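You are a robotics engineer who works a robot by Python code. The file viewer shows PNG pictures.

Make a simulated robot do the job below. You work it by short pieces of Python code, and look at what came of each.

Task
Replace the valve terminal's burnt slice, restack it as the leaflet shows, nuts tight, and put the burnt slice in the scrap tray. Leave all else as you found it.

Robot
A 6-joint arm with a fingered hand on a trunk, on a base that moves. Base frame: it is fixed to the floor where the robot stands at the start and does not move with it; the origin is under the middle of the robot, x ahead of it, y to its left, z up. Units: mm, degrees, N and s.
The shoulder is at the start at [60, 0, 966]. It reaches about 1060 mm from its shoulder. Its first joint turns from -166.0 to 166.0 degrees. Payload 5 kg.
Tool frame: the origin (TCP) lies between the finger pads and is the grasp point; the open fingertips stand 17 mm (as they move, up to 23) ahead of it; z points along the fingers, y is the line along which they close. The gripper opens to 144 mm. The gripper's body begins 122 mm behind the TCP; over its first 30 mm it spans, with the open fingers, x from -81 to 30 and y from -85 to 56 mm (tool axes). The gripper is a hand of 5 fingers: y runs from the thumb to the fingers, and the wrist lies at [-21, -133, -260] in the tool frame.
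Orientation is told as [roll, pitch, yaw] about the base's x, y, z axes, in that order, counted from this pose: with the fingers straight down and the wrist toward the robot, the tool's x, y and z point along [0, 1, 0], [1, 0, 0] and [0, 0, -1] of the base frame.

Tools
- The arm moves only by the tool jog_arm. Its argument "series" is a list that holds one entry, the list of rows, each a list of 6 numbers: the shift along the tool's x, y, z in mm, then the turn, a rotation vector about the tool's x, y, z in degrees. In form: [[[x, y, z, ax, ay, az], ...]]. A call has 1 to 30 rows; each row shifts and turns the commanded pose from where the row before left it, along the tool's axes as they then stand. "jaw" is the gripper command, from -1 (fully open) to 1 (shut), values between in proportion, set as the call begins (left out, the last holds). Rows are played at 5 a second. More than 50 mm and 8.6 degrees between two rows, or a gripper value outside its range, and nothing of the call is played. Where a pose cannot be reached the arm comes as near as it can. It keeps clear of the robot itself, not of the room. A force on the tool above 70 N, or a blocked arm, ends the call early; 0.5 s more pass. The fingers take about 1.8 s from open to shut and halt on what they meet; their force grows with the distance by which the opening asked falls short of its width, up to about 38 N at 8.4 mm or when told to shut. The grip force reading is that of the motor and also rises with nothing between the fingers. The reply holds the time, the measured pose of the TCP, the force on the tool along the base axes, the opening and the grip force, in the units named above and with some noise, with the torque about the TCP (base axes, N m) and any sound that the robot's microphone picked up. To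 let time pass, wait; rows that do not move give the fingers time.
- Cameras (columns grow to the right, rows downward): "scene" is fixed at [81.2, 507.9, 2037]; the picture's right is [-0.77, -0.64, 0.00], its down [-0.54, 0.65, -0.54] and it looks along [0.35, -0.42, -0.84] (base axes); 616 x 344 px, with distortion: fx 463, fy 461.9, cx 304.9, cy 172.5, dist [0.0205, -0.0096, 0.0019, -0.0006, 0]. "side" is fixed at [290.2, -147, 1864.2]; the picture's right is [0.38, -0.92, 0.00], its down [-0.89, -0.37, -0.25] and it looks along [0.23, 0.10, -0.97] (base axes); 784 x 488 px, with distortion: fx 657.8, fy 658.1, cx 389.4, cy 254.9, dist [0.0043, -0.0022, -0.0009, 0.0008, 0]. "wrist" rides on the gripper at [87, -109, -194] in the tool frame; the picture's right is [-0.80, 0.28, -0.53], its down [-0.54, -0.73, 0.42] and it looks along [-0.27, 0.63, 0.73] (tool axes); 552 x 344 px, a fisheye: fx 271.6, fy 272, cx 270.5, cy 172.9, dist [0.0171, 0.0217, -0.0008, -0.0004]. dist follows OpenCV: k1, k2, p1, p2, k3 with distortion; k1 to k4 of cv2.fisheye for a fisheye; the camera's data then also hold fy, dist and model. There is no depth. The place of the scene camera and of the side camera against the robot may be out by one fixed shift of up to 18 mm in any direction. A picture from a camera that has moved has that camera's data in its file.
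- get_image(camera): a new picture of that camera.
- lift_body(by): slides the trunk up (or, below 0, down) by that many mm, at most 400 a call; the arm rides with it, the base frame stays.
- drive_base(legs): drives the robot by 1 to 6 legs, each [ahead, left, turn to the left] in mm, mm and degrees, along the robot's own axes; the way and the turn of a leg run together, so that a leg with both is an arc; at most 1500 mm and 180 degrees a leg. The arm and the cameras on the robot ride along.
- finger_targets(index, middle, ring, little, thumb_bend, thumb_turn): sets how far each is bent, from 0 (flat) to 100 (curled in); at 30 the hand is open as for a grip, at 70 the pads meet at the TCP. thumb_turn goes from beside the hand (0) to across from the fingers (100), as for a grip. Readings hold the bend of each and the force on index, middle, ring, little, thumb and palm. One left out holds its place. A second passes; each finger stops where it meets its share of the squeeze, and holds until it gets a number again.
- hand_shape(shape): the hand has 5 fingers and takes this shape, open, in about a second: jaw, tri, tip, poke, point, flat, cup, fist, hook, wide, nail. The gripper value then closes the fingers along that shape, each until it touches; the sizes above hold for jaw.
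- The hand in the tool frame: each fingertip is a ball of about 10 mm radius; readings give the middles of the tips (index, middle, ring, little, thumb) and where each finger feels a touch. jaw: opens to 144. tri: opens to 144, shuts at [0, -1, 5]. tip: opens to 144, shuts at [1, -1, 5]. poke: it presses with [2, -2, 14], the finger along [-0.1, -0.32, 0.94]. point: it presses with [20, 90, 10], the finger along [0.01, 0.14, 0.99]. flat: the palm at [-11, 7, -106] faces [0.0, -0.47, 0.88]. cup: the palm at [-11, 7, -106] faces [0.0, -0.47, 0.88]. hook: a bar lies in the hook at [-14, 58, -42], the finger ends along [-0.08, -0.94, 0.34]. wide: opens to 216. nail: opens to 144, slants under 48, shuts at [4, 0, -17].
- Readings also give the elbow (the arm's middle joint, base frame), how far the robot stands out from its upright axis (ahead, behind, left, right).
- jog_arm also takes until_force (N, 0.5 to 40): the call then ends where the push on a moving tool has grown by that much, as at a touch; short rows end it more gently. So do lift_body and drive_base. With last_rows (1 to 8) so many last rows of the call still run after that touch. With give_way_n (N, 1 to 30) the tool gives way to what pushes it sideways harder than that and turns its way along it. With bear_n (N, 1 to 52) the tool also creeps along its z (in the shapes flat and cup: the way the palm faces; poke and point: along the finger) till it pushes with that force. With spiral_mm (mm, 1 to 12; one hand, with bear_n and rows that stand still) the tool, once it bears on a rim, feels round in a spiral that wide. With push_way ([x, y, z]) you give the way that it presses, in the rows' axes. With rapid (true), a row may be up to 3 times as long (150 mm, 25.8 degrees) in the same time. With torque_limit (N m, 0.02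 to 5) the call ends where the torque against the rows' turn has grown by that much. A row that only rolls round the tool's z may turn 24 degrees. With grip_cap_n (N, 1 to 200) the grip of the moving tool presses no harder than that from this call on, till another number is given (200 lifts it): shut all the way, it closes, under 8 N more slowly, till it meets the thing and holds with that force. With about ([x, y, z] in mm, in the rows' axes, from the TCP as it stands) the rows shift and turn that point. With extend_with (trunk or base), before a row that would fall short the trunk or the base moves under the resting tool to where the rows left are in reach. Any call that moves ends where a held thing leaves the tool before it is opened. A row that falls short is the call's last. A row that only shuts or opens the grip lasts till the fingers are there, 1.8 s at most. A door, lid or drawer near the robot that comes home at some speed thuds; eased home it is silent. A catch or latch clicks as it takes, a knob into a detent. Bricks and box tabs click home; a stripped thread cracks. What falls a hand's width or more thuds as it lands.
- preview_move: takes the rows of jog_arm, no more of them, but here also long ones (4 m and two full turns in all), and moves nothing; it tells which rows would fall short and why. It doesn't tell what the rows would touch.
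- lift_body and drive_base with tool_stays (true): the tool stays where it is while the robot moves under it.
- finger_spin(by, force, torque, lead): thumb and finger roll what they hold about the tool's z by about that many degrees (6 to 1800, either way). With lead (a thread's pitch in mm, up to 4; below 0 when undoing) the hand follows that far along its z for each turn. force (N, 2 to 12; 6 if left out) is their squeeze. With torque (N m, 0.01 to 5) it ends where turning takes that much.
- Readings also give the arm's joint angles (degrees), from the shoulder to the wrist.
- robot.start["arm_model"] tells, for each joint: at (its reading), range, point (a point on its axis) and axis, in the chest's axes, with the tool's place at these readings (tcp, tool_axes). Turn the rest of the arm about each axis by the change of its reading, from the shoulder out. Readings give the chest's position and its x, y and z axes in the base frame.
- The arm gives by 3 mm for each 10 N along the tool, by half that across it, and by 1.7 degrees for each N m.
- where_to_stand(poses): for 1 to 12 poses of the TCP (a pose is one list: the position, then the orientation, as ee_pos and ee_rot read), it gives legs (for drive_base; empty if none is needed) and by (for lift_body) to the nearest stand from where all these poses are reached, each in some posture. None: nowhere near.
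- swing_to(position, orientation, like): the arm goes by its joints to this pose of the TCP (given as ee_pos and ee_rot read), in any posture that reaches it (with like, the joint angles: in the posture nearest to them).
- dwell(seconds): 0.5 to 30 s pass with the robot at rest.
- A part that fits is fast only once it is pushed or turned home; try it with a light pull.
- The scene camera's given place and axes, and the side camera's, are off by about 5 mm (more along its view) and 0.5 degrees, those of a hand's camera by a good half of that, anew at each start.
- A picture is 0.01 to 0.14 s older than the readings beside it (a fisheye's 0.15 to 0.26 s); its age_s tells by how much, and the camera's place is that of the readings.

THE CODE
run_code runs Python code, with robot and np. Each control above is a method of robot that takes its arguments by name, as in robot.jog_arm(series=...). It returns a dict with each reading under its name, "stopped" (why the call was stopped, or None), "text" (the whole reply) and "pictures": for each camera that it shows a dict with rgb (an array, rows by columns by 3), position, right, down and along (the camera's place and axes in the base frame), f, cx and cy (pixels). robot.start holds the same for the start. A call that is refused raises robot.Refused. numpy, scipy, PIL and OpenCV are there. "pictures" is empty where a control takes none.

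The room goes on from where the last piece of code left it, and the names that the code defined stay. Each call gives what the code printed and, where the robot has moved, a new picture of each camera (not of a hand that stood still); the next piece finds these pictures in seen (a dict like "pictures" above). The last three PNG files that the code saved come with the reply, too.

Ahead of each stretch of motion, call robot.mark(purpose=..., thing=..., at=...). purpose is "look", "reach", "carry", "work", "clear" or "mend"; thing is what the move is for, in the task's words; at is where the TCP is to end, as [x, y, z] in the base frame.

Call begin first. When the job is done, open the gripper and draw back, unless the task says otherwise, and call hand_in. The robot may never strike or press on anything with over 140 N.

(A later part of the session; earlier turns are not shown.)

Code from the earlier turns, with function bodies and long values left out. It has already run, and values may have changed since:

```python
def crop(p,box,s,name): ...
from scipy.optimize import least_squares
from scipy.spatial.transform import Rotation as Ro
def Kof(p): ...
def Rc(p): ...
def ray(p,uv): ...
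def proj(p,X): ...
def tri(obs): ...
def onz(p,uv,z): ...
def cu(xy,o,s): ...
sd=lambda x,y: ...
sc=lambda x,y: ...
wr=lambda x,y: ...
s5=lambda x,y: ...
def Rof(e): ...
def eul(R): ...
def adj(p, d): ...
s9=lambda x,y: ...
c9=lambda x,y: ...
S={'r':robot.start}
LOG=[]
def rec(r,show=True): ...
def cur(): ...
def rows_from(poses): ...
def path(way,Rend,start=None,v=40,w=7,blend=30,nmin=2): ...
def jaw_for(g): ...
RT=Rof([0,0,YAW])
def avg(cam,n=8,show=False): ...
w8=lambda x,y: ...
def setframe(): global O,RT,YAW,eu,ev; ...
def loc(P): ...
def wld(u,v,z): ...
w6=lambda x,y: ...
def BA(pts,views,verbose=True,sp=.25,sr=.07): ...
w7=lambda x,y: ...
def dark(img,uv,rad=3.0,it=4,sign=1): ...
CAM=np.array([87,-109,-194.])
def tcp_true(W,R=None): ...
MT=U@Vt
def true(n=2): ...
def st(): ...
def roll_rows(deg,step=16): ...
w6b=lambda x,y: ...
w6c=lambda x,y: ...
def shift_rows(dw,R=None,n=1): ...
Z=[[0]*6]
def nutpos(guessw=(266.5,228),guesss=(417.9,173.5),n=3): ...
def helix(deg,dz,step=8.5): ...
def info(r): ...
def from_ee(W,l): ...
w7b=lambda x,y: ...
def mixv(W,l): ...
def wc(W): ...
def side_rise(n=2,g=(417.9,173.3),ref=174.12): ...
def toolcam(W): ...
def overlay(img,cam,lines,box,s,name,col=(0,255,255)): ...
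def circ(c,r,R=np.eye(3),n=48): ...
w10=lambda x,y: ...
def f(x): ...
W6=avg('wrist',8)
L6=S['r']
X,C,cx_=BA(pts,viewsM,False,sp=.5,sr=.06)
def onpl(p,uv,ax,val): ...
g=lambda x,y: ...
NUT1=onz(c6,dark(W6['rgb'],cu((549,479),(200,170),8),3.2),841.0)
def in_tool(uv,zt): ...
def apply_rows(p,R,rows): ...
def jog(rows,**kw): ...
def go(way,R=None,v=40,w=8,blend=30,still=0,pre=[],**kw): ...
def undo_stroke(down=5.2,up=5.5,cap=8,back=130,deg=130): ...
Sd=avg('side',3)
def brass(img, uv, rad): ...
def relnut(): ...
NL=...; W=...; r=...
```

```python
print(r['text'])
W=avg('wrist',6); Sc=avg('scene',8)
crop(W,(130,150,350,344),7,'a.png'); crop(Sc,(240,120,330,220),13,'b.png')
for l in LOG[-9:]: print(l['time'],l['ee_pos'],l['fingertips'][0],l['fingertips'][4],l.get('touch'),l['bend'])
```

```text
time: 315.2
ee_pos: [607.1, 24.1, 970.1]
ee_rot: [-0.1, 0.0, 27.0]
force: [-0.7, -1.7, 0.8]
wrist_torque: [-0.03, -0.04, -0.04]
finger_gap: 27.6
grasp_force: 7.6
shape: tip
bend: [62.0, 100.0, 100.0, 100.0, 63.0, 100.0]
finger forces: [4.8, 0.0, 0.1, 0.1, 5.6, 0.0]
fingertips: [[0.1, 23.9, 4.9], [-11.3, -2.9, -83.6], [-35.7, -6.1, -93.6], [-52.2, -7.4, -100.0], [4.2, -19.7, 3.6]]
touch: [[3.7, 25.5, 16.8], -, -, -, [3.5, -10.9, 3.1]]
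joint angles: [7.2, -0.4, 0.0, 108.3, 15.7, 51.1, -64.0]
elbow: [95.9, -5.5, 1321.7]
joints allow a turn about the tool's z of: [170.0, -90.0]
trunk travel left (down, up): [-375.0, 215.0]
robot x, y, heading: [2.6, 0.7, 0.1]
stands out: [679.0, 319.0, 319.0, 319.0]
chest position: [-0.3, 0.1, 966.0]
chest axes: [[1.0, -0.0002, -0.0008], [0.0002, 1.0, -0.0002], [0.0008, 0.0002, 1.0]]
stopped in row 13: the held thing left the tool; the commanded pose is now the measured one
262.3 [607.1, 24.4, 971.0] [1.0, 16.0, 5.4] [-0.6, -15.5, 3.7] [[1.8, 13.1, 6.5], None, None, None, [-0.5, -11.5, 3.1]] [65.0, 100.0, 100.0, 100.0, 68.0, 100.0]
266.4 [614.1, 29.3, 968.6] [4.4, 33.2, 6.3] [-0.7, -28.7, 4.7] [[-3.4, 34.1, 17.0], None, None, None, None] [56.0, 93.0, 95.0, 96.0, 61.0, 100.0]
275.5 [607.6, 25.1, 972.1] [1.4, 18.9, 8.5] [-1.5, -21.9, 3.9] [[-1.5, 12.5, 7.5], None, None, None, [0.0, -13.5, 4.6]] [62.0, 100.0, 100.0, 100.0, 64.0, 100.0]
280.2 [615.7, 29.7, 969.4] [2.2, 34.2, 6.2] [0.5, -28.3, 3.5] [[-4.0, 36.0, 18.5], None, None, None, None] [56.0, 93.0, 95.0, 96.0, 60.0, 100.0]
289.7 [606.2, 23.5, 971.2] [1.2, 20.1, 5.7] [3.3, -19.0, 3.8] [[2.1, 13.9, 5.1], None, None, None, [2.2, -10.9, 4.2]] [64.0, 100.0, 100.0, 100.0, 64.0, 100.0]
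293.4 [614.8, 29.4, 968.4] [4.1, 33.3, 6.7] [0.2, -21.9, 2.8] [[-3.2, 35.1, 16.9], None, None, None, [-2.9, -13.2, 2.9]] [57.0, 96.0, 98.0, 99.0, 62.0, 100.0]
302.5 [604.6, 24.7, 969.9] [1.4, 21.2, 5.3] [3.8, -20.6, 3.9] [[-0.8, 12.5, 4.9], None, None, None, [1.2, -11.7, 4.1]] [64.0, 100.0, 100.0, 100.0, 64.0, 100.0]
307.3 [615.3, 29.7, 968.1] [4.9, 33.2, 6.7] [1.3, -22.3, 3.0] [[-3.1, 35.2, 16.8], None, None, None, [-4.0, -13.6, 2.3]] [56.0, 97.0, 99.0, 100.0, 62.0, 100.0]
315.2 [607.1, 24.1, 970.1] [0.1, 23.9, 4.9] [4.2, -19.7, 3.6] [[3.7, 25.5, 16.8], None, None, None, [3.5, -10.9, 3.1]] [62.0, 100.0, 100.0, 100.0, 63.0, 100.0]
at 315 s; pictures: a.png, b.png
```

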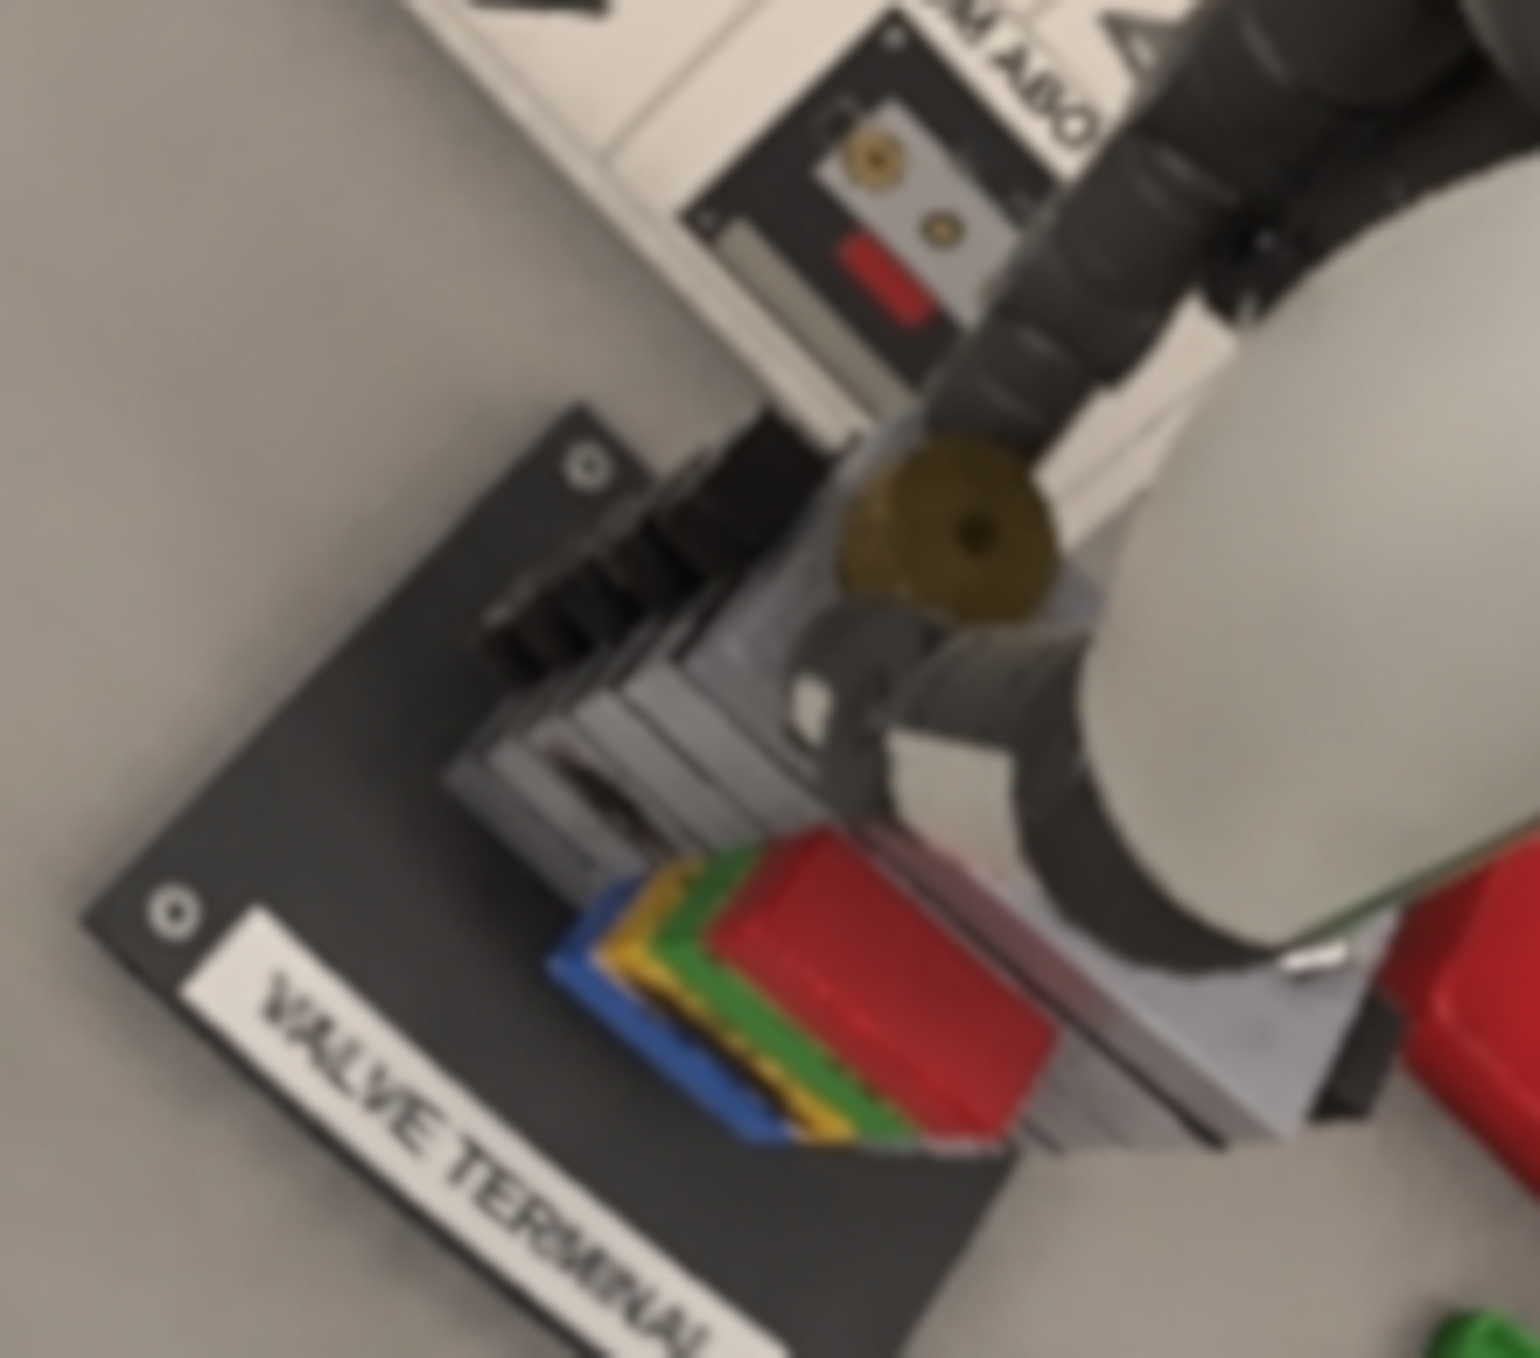

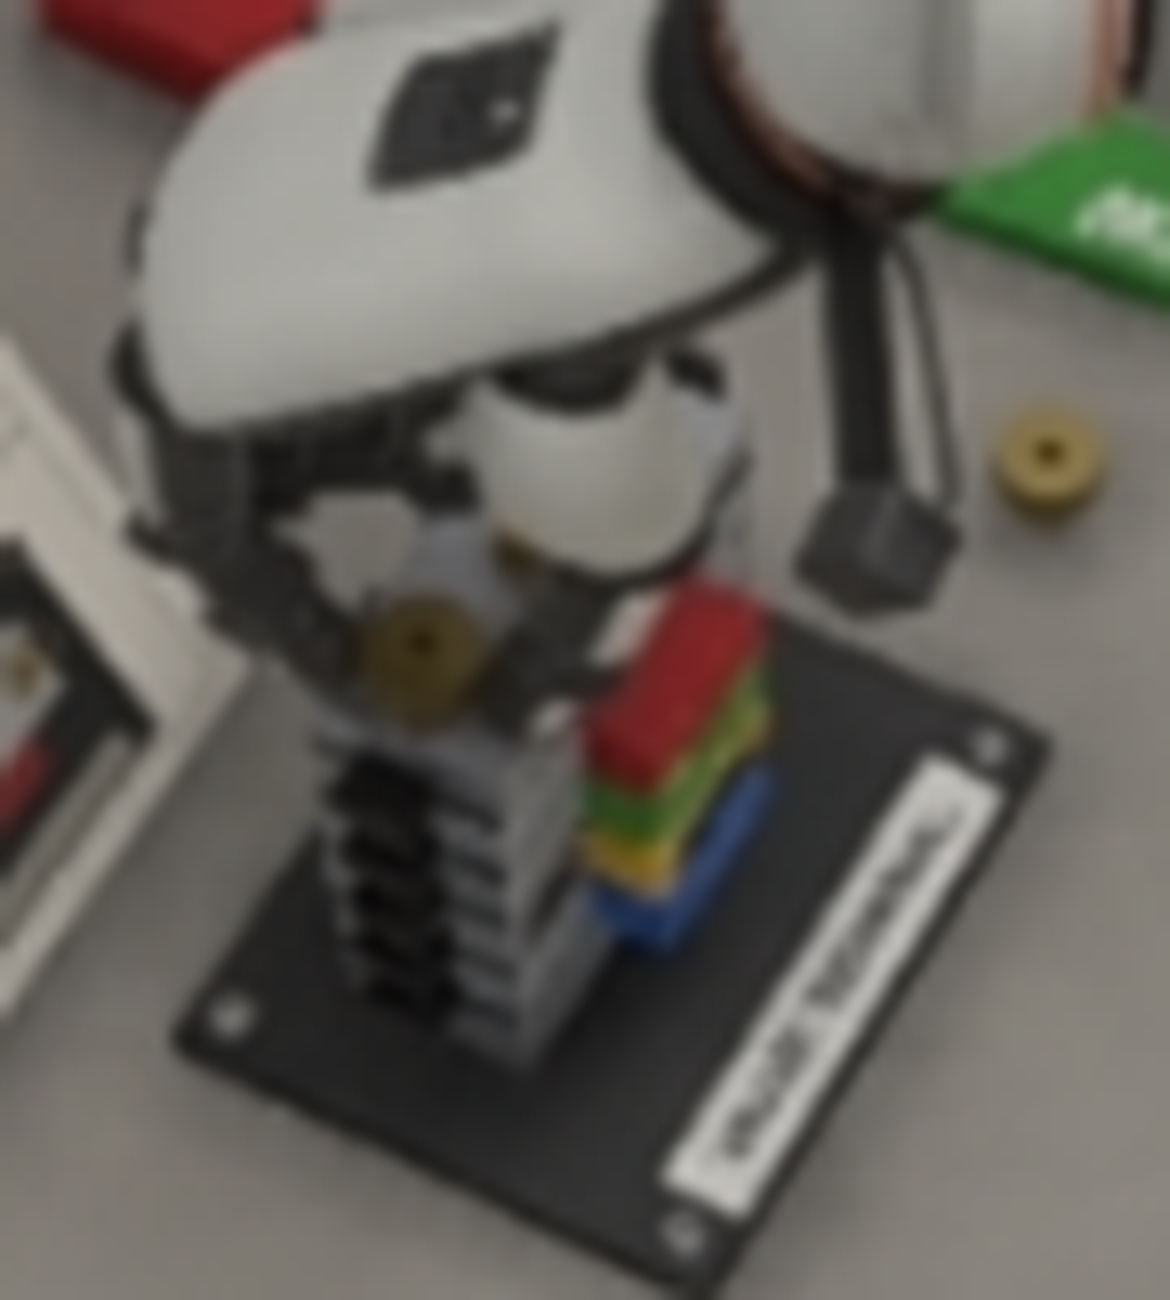

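```python
def cam_at(p,R,W):
    q=dict(W); q['position']=p+R@CAM; q['right'],q['down'],q['along']=MT@R.T; return adj(q,cx_[15:21])
def pnp(W,l,obs,sp=1.5,sr=.15,su=.25,verbose=True):
    p0=np.array(l['ee_pos'],float); R0_=Rof(l['ee_rot']); P=np.array([X[n] if isinstance(n,str) else n for n,_ in obs]); U=np.array([u for _,u in obs])
    def pose(x): return p0+x[:3],Ro.from_rotvec(np.radians(x[3:])).as_matrix()@R0_
    def f(x): return np.r_[((proj(cam_at(*pose(x),W),P)-U)/su).ravel(),x[:3]/sp,x[3:]/sr]
    s=least_squares(f,np.zeros(6))
    if verbose: print('pnp corr',s.x,'res',s.fun[:-6]*su)
    return pose(s.x)
l=[a for a in LOG if a['time']==253.8][0]
pnp(W,l,[('BR',cu((548,272),(170,150),7)),('BL',cu((21,655),(170,150),7)),('nutL',(268.39,228.92)),('leafBR',cu((207,237),(170,150),7))],sp=3)
p,R=pnp(W,S['r'],[('FL',cu((174,911),(130,150),7)),('BL',cu((587,465),(130,150),7)),('leafBL',(102.5,53.5))],sp=3)
print(loc(p))
cm=cam_at(p,R,W)
def box(u0,u1,v0,v1,z0,z1,T=None):
    T=T or wld
    c=[(u0,v0),(u1,v0),(u1,v1),(u0,v1),(u0,v0)]
    def seg(a,b): return np.array([T(*(np.array(a)*(1-t)+np.array(b)*t)) for t in np.linspace(0,1,8)])
    L=[]
    for a,b in zip(c[:-1],c[1:]): L+=[seg((*a,z0),(*b,z0)),seg((*a,z1),(*b,z1)),seg((*a,z0),(*a,z1))]
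    return L
def ball(cam,c,r=10):
    d=c-cam['position']; d/=np.linalg.norm(d); a=np.cross(d,[0,0,1.]); a/=np.linalg.norm(a); return circ(c,r,np.c_[a,np.cross(d,a),d])
def lines(cam): return box(-24,24,-54.5,54.5,934,947.3)+[circ(wld(0,42,970.5),13)]+[(ball(cam,p+R@np.array(S['r']['fingertips'][i])),(255,0,255)) for i in (0,4)]
overlay(W,cm,lines(cm),(180,170,350,330),8,'a.png')
overlay(Sc,C['scene'],lines(C['scene']),(250,140,310,200),18,'b.png')
overlay(W6,C['w6'],[(ball(C['w6'],np.array(L6['ee_pos'])+Rof(L6['ee_rot'])@np.array(L6['fingertips'][i])),(255,0,255)) for i in (0,4)],(200,170,320,290),8,'c.png')
```

```text
pnp corr [-0.63 -0.77  0.03  0.02  0.04 -0.05] res [ 0.21  0.32  0.16 -0.03 -0.02 -0.04 -0.33 -0.22]
pnp corr [-2.32 -1.26  1.35 -0.05  0.04  0.37] res [ 0.07 -0.29  0.24  0.28 -0.42 -0.01]
[ -1.41  40.13 971.45]
at 315 s; pictures: a.png, b.png, c.png
```

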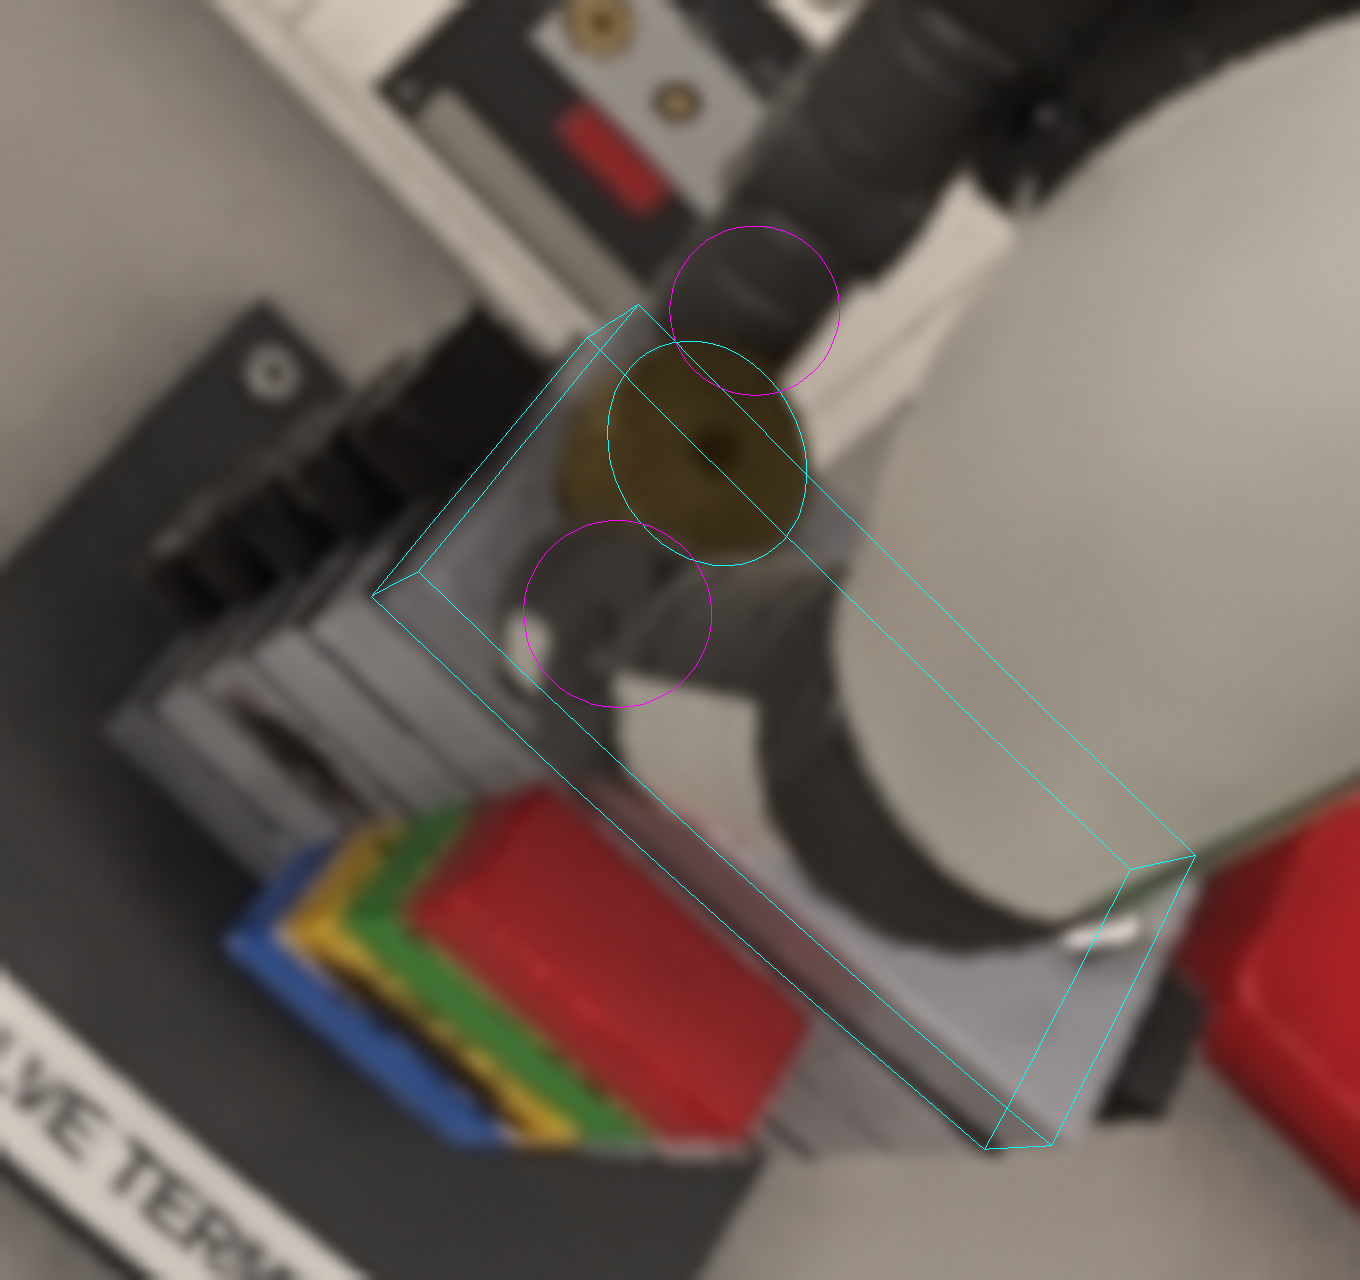

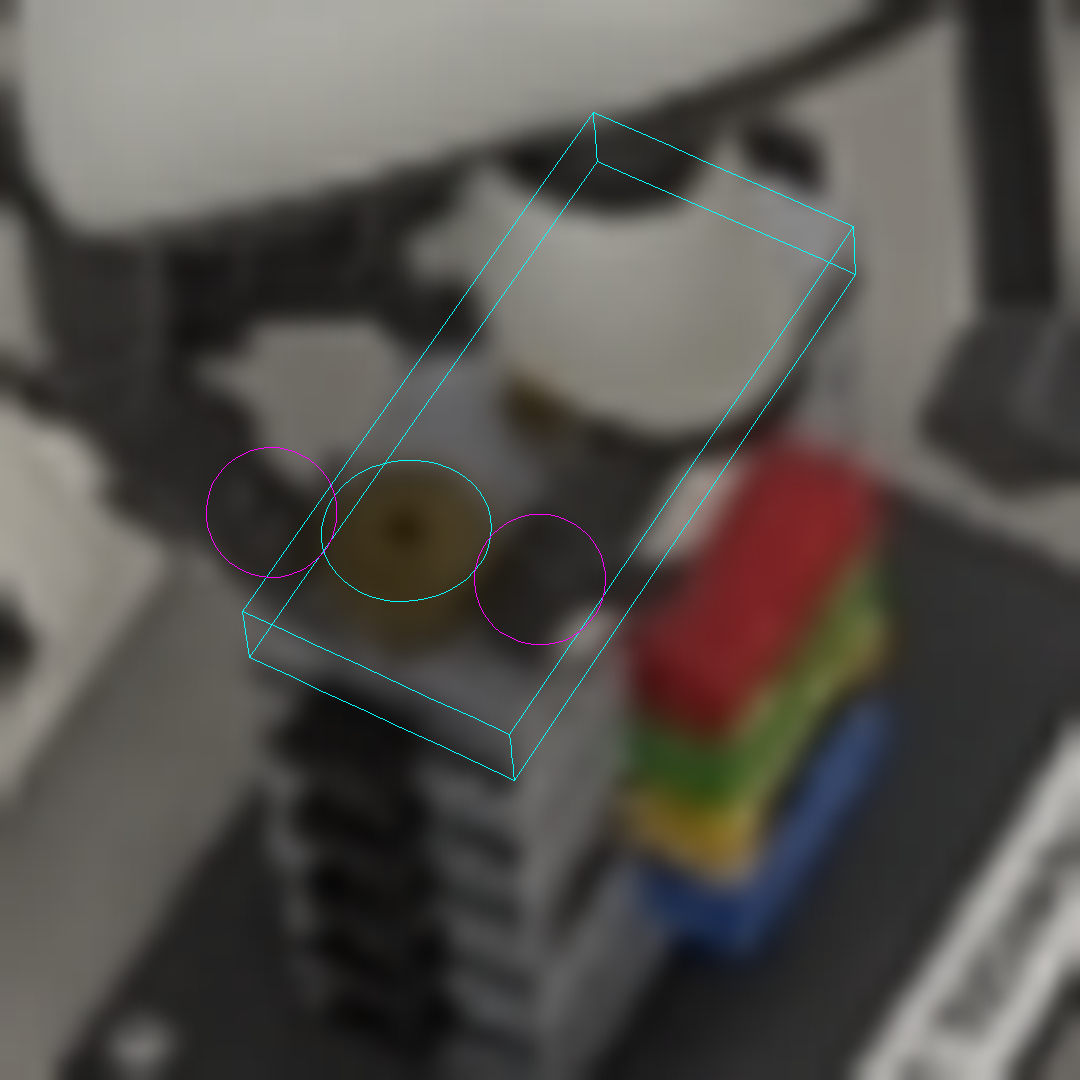

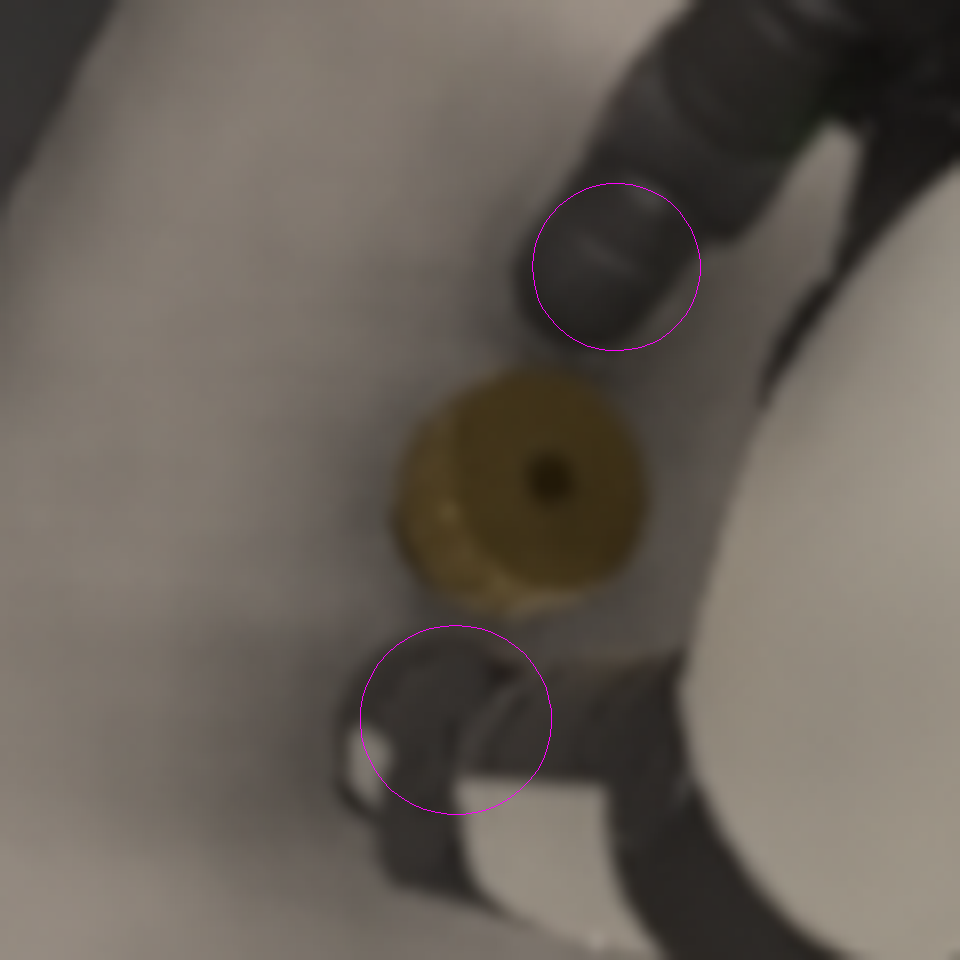

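```python
DZ=5.0
for n in X: X[n]=X[n]+[0,0,DZ]
for c in C: C[c]=dict(C[c]); C[c]['position']=C[c]['position']+[0,0,DZ]
cx_=cx_.copy(); cx_[15:18]+=MT@np.array([0,0,-DZ]); TC=toolcam(W); NUT1=NUT1+[0,0,DZ]
robot.mark(purpose='mend',thing='left nut',at=wld(0,42,975).round().tolist())
p,R=S['cmd']
r=jog(Z+shift_rows(wld(0.8,42.3,975)-p,R)+roll_rows(80,20)+Z,jaw=jaw_for(35)); info(r)
robot.mark(purpose='work',thing='left nut',at=wld(0,42,980).round().tolist())
r=jog(Z+helix(-130,-4)+Z*3,jaw=1,grip_cap_n=8); info(r)
W,*m=relnut(); print(m); crop(W,(200,170,320,290),8,'a.png')
print(loc(S['cmd'][0]))
```

```text
t 319.2 pos [605.0, 25.6, 975.2] rot [0.3, -0.2, -52.9] F [-0.5, 0.3, -0.4] T [-0.01, -0.01, -0.02] gap 34.9 gf 0.1 ff [0.0, 0.1, 0.0, 0.0, 0.0, 0.1] stop None {}
    mF None tips [0.8, 26.7, 5.8] [-0.1, -28.6, 4.4] touch None
t 324.2 pos [606.6, 26.2, 975.6] rot [-0.2, -0.1, 76.8] F [1.5, 2.1, -0.9] T [0.04, 0.0, -0.02] gap 19.2 gf 8.2 ff [8.0, 0.1, 0.1, 0.0, 6.0, 0.0] stop None {}
    mF [1.08, 1.88, -1.29] tips [0.5, 20.6, 6.7] [-0.4, -21.6, 4.4] touch [[2.2, 12.1, 5.6], None, None, None, [-1.1, -12.8, 4.1]]
[array([266.47, 229.16]), array([260.66, 278.5 ]), array([  5.82, -49.33])]
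[  0.8   42.31 979.  ]
at 324 s; pictures: scene, wrist, side, a.png
```

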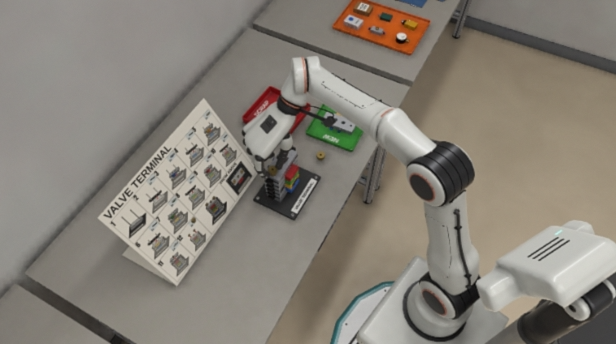

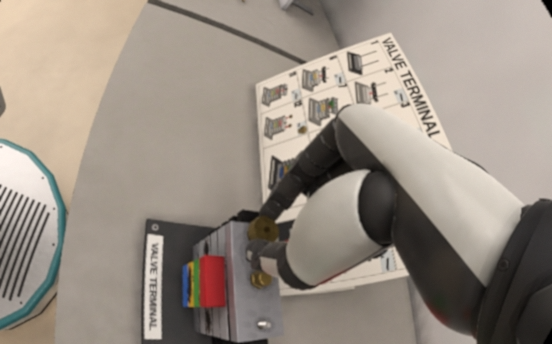

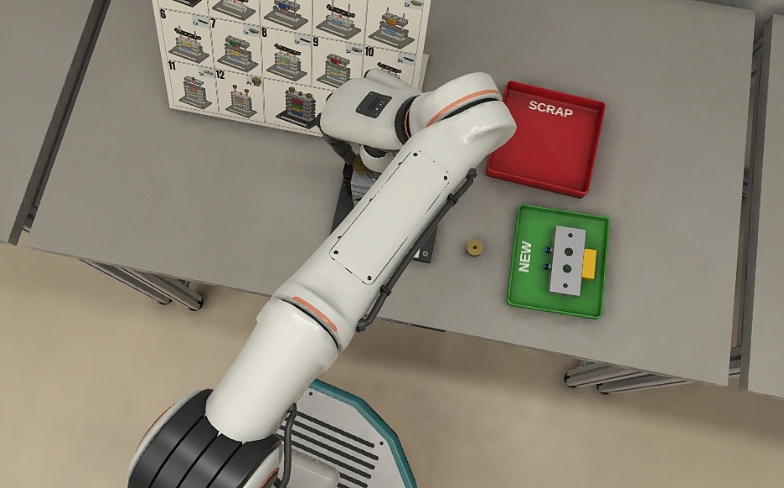

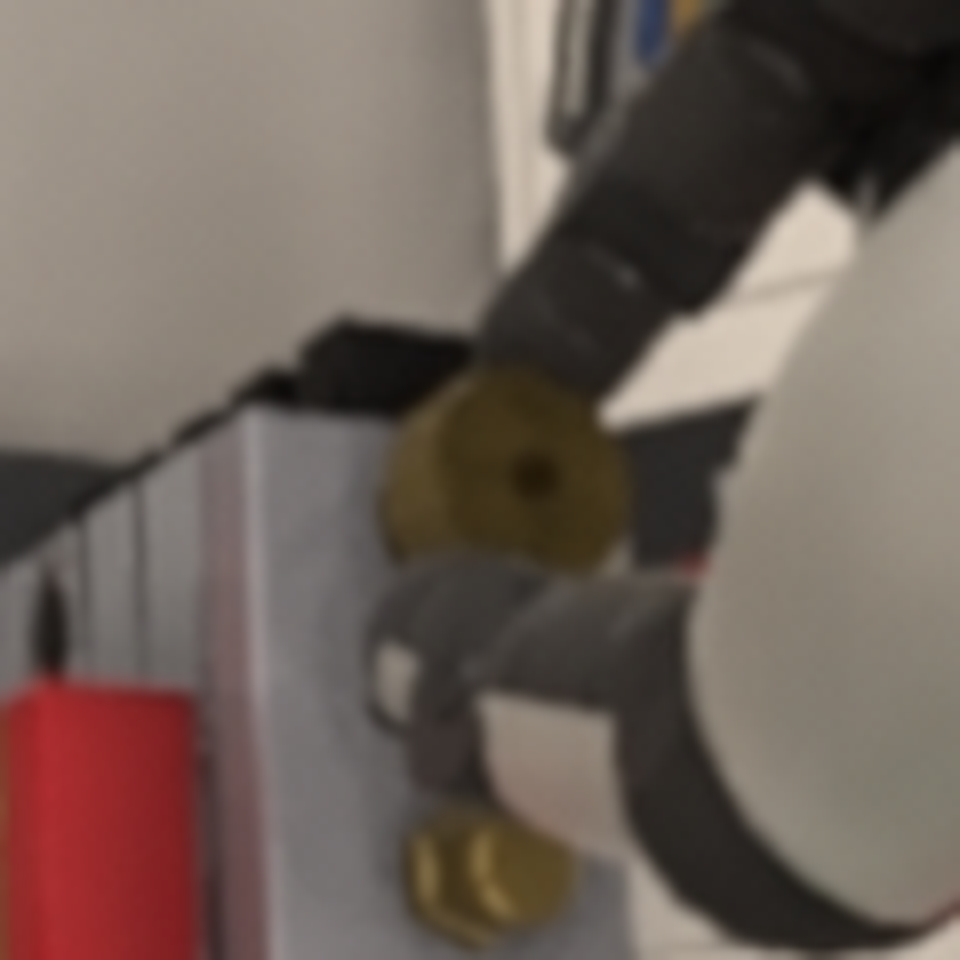

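```python
def undo_stroke(down=5.15,up=5.5,cap=8,back=130,deg=130):
    a=jog(Z+[[0,0,down,0,0,0]]+roll_rows(back,20),jaw=jaw_for(35))
    if a['stopped'] or np.linalg.norm(a['force'])>7: return a,None
    r=jog(Z+helix(-deg,-up)+Z*3,jaw=1,grip_cap_n=cap); info(r); return a,r
prev=m[2]
for i in range(6):
    a,r=undo_stroke(down=4.2 if i==0 else 5.15)
    if r is None: break
    W,*m=relnut(); print('   ',i,m,r['ee_pos'][2]-a['ee_pos'][2])
    if r['stopped'] or (r['mean force'][2]>-1.2 and r['ee_pos'][2]-a['ee_pos'][2]>3.5) or np.linalg.norm(m[2]-prev)>2.2: break
    prev=m[2]
crop(W,(200,170,320,290),8,'a.png')
```

```text
t 328.1 pos [604.7, 25.5, 973.8] rot [0.3, -0.1, -53.1] F [-1.0, -0.3, -0.7] T [0.02, 0.0, -0.01] gap 35.0 gf 0.1 ff [0.1, 0.0, 0.0, 0.1, 0.0, 0.0] stop None {}
t 333.2 pos [606.6, 25.9, 977.1] rot [-0.3, 0.1, 77.2] F [1.6, 2.7, -5.2] T [0.0, -0.01, -0.06] gap 22.0 gf 8.0 ff [7.4, 0.1, 0.1, 0.0, 4.4, 0.1] stop None {}
    mF [1.03, 2.7, -4.49] tips [0.5, 20.0, 5.5] [0.9, -21.1, 3.7] touch [[1.5, 12.8, 5.8], None, None, None, [-0.6, -11.2, 3.6]]
    0 [array([266.41, 228.86]), array([260.33, 278.31]), array([  6.08, -49.45])] 3.300000000000068
t 338.6 pos [604.5, 24.0, 973.2] rot [0.0, -0.2, -53.0] F [0.7, -0.5, -0.8] T [0.0, -0.01, 0.0] gap 35.8 gf 0.0 ff [0.0, 0.0, 0.1, 0.0, 0.0, 0.1] stop None {}
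t 343.7 pos [607.0, 25.8, 975.4] rot [0.1, -0.2, 76.9] F [1.8, 1.5, -5.1] T [0.0, -0.01, 0.0] gap 18.8 gf 8.6 ff [7.5, 0.0, 0.0, 0.0, 4.5, 0.1] stop None {}
    mF [2.03, 2.68, -5.21] tips [0.4, 20.8, 6.4] [-0.5, -22.5, 4.2] touch [[2.1, 13.2, 6.5], None, None, None, [-2.0, -11.5, 4.1]]
    1 [array([267.19, 228.6 ]), array([260.91, 278.48]), array([  6.29, -49.88])] 2.199999999999932
t 348.4 pos [606.0, 25.4, 973.6] rot [0.5, -0.2, -53.3] F [0.0, 0.4, -0.3] T [-0.05, 0.0, -0.03] gap 36.8 gf 0.1 ff [0.0, 0.0, 0.0, 0.1, 0.0, 0.1] stop None {}
t 353.5 pos [606.0, 24.3, 976.3] rot [0.0, 0.2, 76.7] F [2.1, 2.0, -6.6] T [-0.01, -0.07, -0.04] gap 22.6 gf 8.4 ff [7.1, 0.0, 0.1, 0.0, 4.3, 0.1] stop None {}
    mF [1.6, 1.73, -6.02] tips [0.5, 21.2, 5.9] [2.1, -21.1, 2.4] touch [[2.2, 13.9, 6.7], None, None, None, [-0.4, -12.1, 3.8]]
    2 [array([266.98, 227.48]), array([260.28, 277.74]), array([  6.7 , -50.25])] 2.699999999999932
t 358.2 pos [606.4, 23.9, 972.3] rot [0.0, -0.2, -53.4] F [0.2, 0.5, -0.3] T [-0.05, -0.01, -0.01] gap 34.8 gf 0.1 ff [0.0, 0.0, 0.1, 0.1, 0.0, 0.0] stop None {}
t 363.4 pos [606.3, 24.2, 976.7] rot [-0.1, 0.0, 76.6] F [1.8, 2.2, -4.6] T [-0.03, 0.0, -0.02] gap 20.3 gf 8.3 ff [7.2, 0.1, 0.1, 0.1, 4.8, 0.0] stop None {}
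    mF [1.3, 1.65, -4.44] tips [1.2, 20.6, 6.5] [0.0, -20.6, 3.8] touch [[2.0, 13.2, 6.1], None, None, None, [-1.6, -11.8, 4.9]]
    3 [array([267.5 , 227.79]), array([260.8 , 277.98]), array([  6.7 , -50.19])] 4.400000000000091
t 368.3 pos [605.6, 25.7, 972.3] rot [0.3, -0.2, -53.1] F [0.5, 0.4, -0.2] T [0.01, 0.03, 0.0] gap 34.8 gf 0.2 ff [0.0, 0.1, 0.1, 0.0, 0.1, 0.0] stop None {}
t 373.0 pos [606.6, 26.2, 975.9] rot [-0.1, 0.1, 76.6] F [2.2, 1.9, -5.5] T [0.01, -0.01, -0.02] gap 18.6 gf 7.9 ff [7.8, 0.0, 0.0, 0.0, 5.3, 0.1] stop None {}
    mF [1.9, 2.33, -4.74] tips [1.2, 21.6, 6.5] [-1.0, -20.9, 3.4] touch [[2.4, 13.1, 5.1], None, None, None, [-2.0, -11.4, 4.0]]
    4 [array([268.27, 227.64]), array([261.09, 278.26]), array([  7.18, -50.62])] 3.6000000000000227
t 377.9 pos [605.7, 24.3, 972.4] rot [-0.1, -0.1, -53.4] F [-0.1, 0.8, 0.7] T [-0.02, -0.02, 0.03] gap 35.4 gf 0.1 ff [0.0, 0.0, 0.1, 0.0, 0.1, 0.0] stop None {}
t 382.8 pos [606.4, 24.7, 976.0] rot [0.1, -0.1, 76.7] F [1.7, 1.8, -0.3] T [0.03, -0.02, -0.01] gap 22.4 gf 8.2 ff [7.2, 0.0, 0.1, 0.0, 6.0, 0.1] stop None {}
    mF [1.16, 1.35, -0.35] tips [0.4, 20.0, 5.5] [0.2, -21.9, 3.8] touch [[2.6, 13.1, 6.0], None, None, None, [0.0, -12.9, 3.9]]
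    5 [array([268.52, 226.09]), array([260.93, 278.46]), array([  7.6 , -52.37])] 3.6000000000000227
at 383 s; pictures: scene, wrist, side, a.png
```

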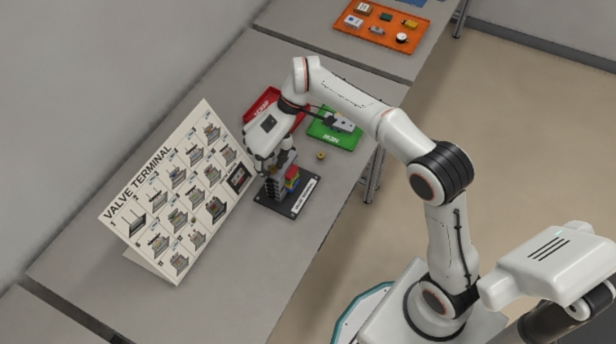

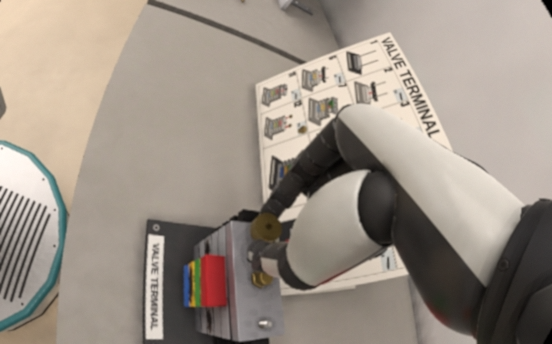

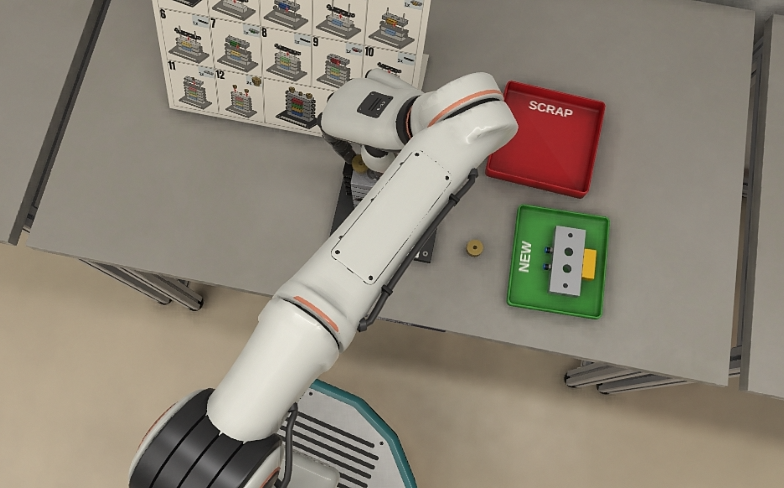

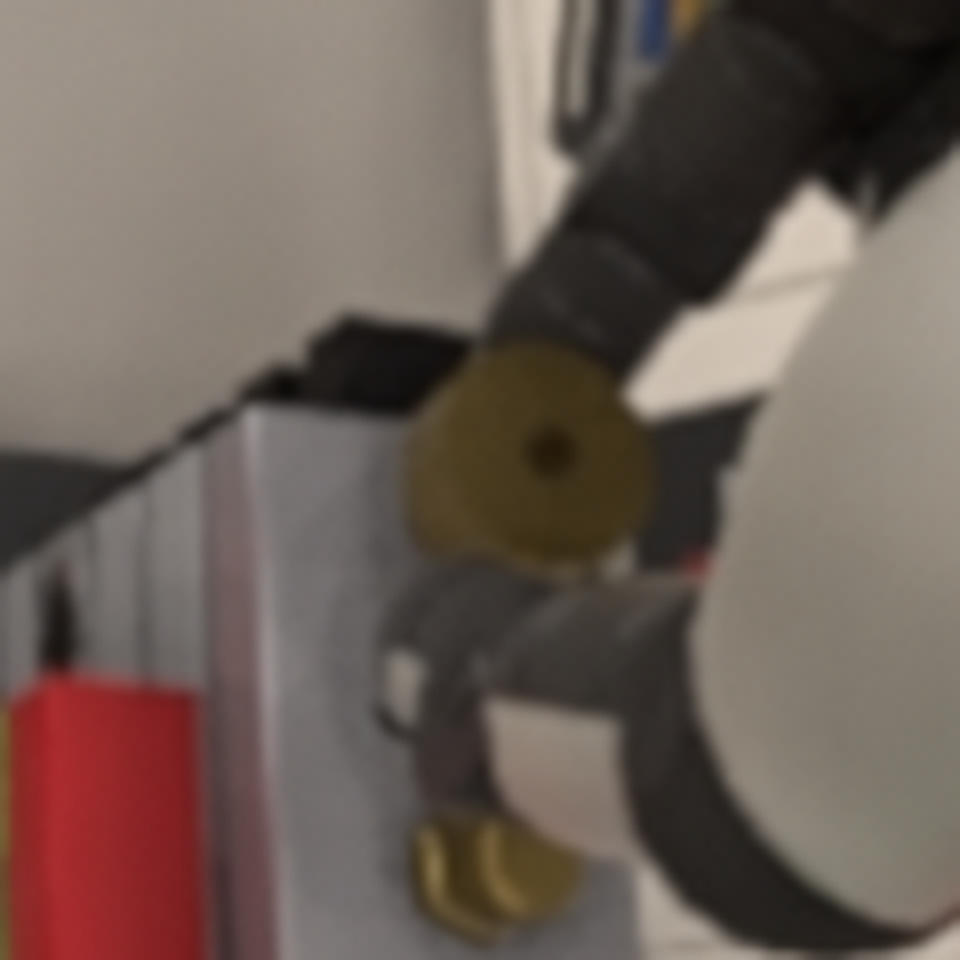

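```python
robot.mark(purpose='carry',thing='left nut',at=wld(-125,-150,845).round().tolist())
S['cmd']=cur()
r=jog([[0,0,-3,0,0,0],[0,0,-6,0,0,0],[0,0,-10,0,0,0],[0,0,-9,0,0,0]]+Z*2); info(r)
W=avg('wrist',4); crop(W,(200,170,320,290),9,'a.png'); print(dark(W['rgb'],(268.5,226),3.2))
```

```text
t 384.7 pos [604.2, 25.4, 1004.7] rot [0.1, 0.0, 76.7] F [-0.5, -0.4, -0.6] T [0.03, -0.02, -0.03] gap 22.3 gf 8.2 ff [6.4, 0.0, 0.1, 0.0, 6.9, 0.1] stop None {}
    mF [-0.22, 0.17, -0.29] tips [0.4, 20.0, 5.5] [0.6, -21.8, 4.0] touch [[3.2, 13.2, 5.1], None, None, None, [0.4, -12.8, 3.6]]
[267.98 226.38]
at 385 s; pictures: scene, wrist, side, a.png
```

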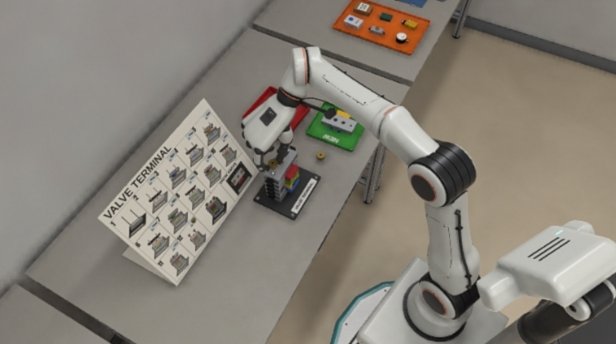

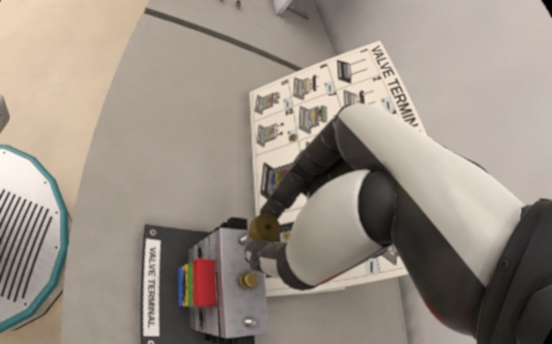

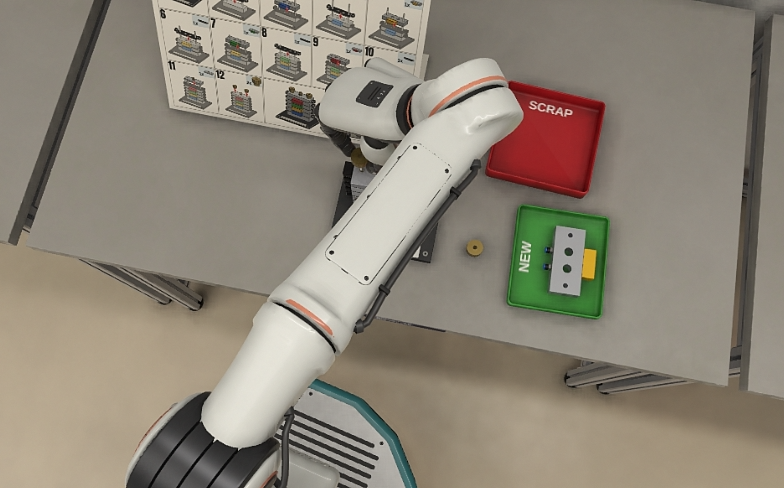

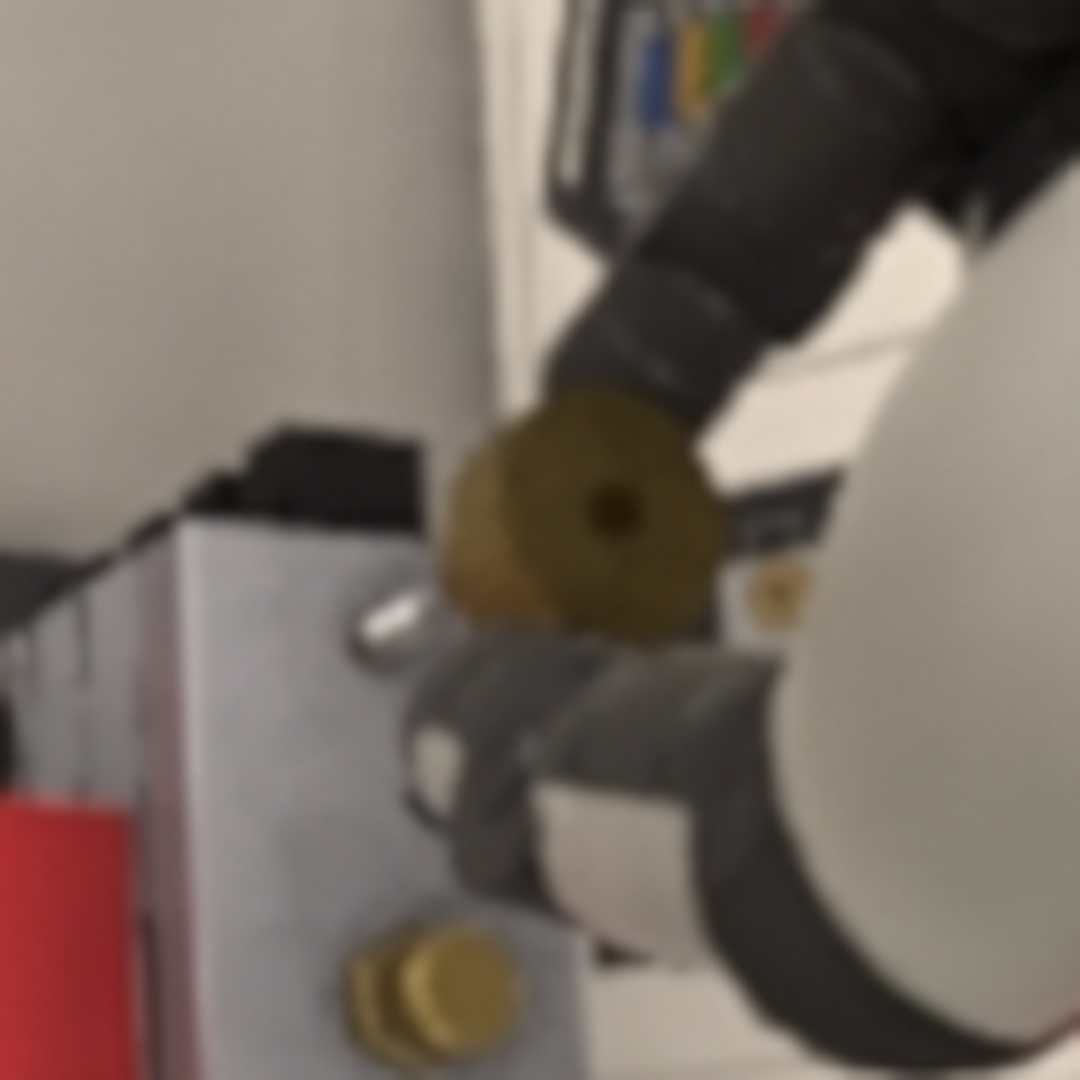

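```python
S['cmd']=cur()
r=go([wld(-115,-135,1010),wld(-125,-150,851)],RT,v=38,blend=80)
r=jog([[0,0,2,0,0,0]]*9,until_force=2.0); info(r); print(loc(r['ee_pos']))
robot.mark(purpose='clear',thing='left nut',at=wld(-125,-150,900).round().tolist())
r=jog(Z*2,jaw=jaw_for(42)); info(r)
W=avg('wrist',4); crop(W,(200,170,320,290),7,'a.png')
```

```text
t 388.5 pos [522.8, -187.3, 850.8] rot [-0.1, -0.2, 11.2] F [0.4, 0.2, 0.5] T [0.01, 0.02, -0.01] gap 22.1 gf 8.3 ff [6.2, 0.0, 0.0, 0.0, 6.7, 0.1] stop None {}
t 390.9 pos [523.8, -186.8, 838.5] rot [-0.1, -0.2, 11.2] F [-0.7, 0.0, -0.4] T [0.01, 0.01, 0.02] gap 21.9 gf 8.1 ff [6.4, 0.0, 0.0, 0.0, 6.7, 0.0] stop stopped in row 9: the force on the tool changed by as much as was asked; the commanded pose now lies on the row's line, as far along as the tool got {}
    mF None tips [1.2, 20.0, 5.3] [-0.3, -21.9, 4.0] touch [[2.3, 12.7, 5.4], None, None, None, [-0.4, -13.5, 3.9]]
[-122.16 -149.41  838.5 ]
t 392.6 pos [522.1, -187.4, 837.3] rot [-0.1, -0.2, 11.2] F [-0.5, -1.1, -0.7] T [-0.02, -0.03, 0.0] gap 42.0 gf 0.0 ff [0.0, 0.1, 0.0, 0.1, 0.3, 0.0] stop None {}
    mF [-0.13, 0.11, 0.6] tips [1.1, 24.2, 4.0] [0.9, -23.0, 2.2] touch None
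at 393 s; pictures: scene, wrist, side, a.png
```

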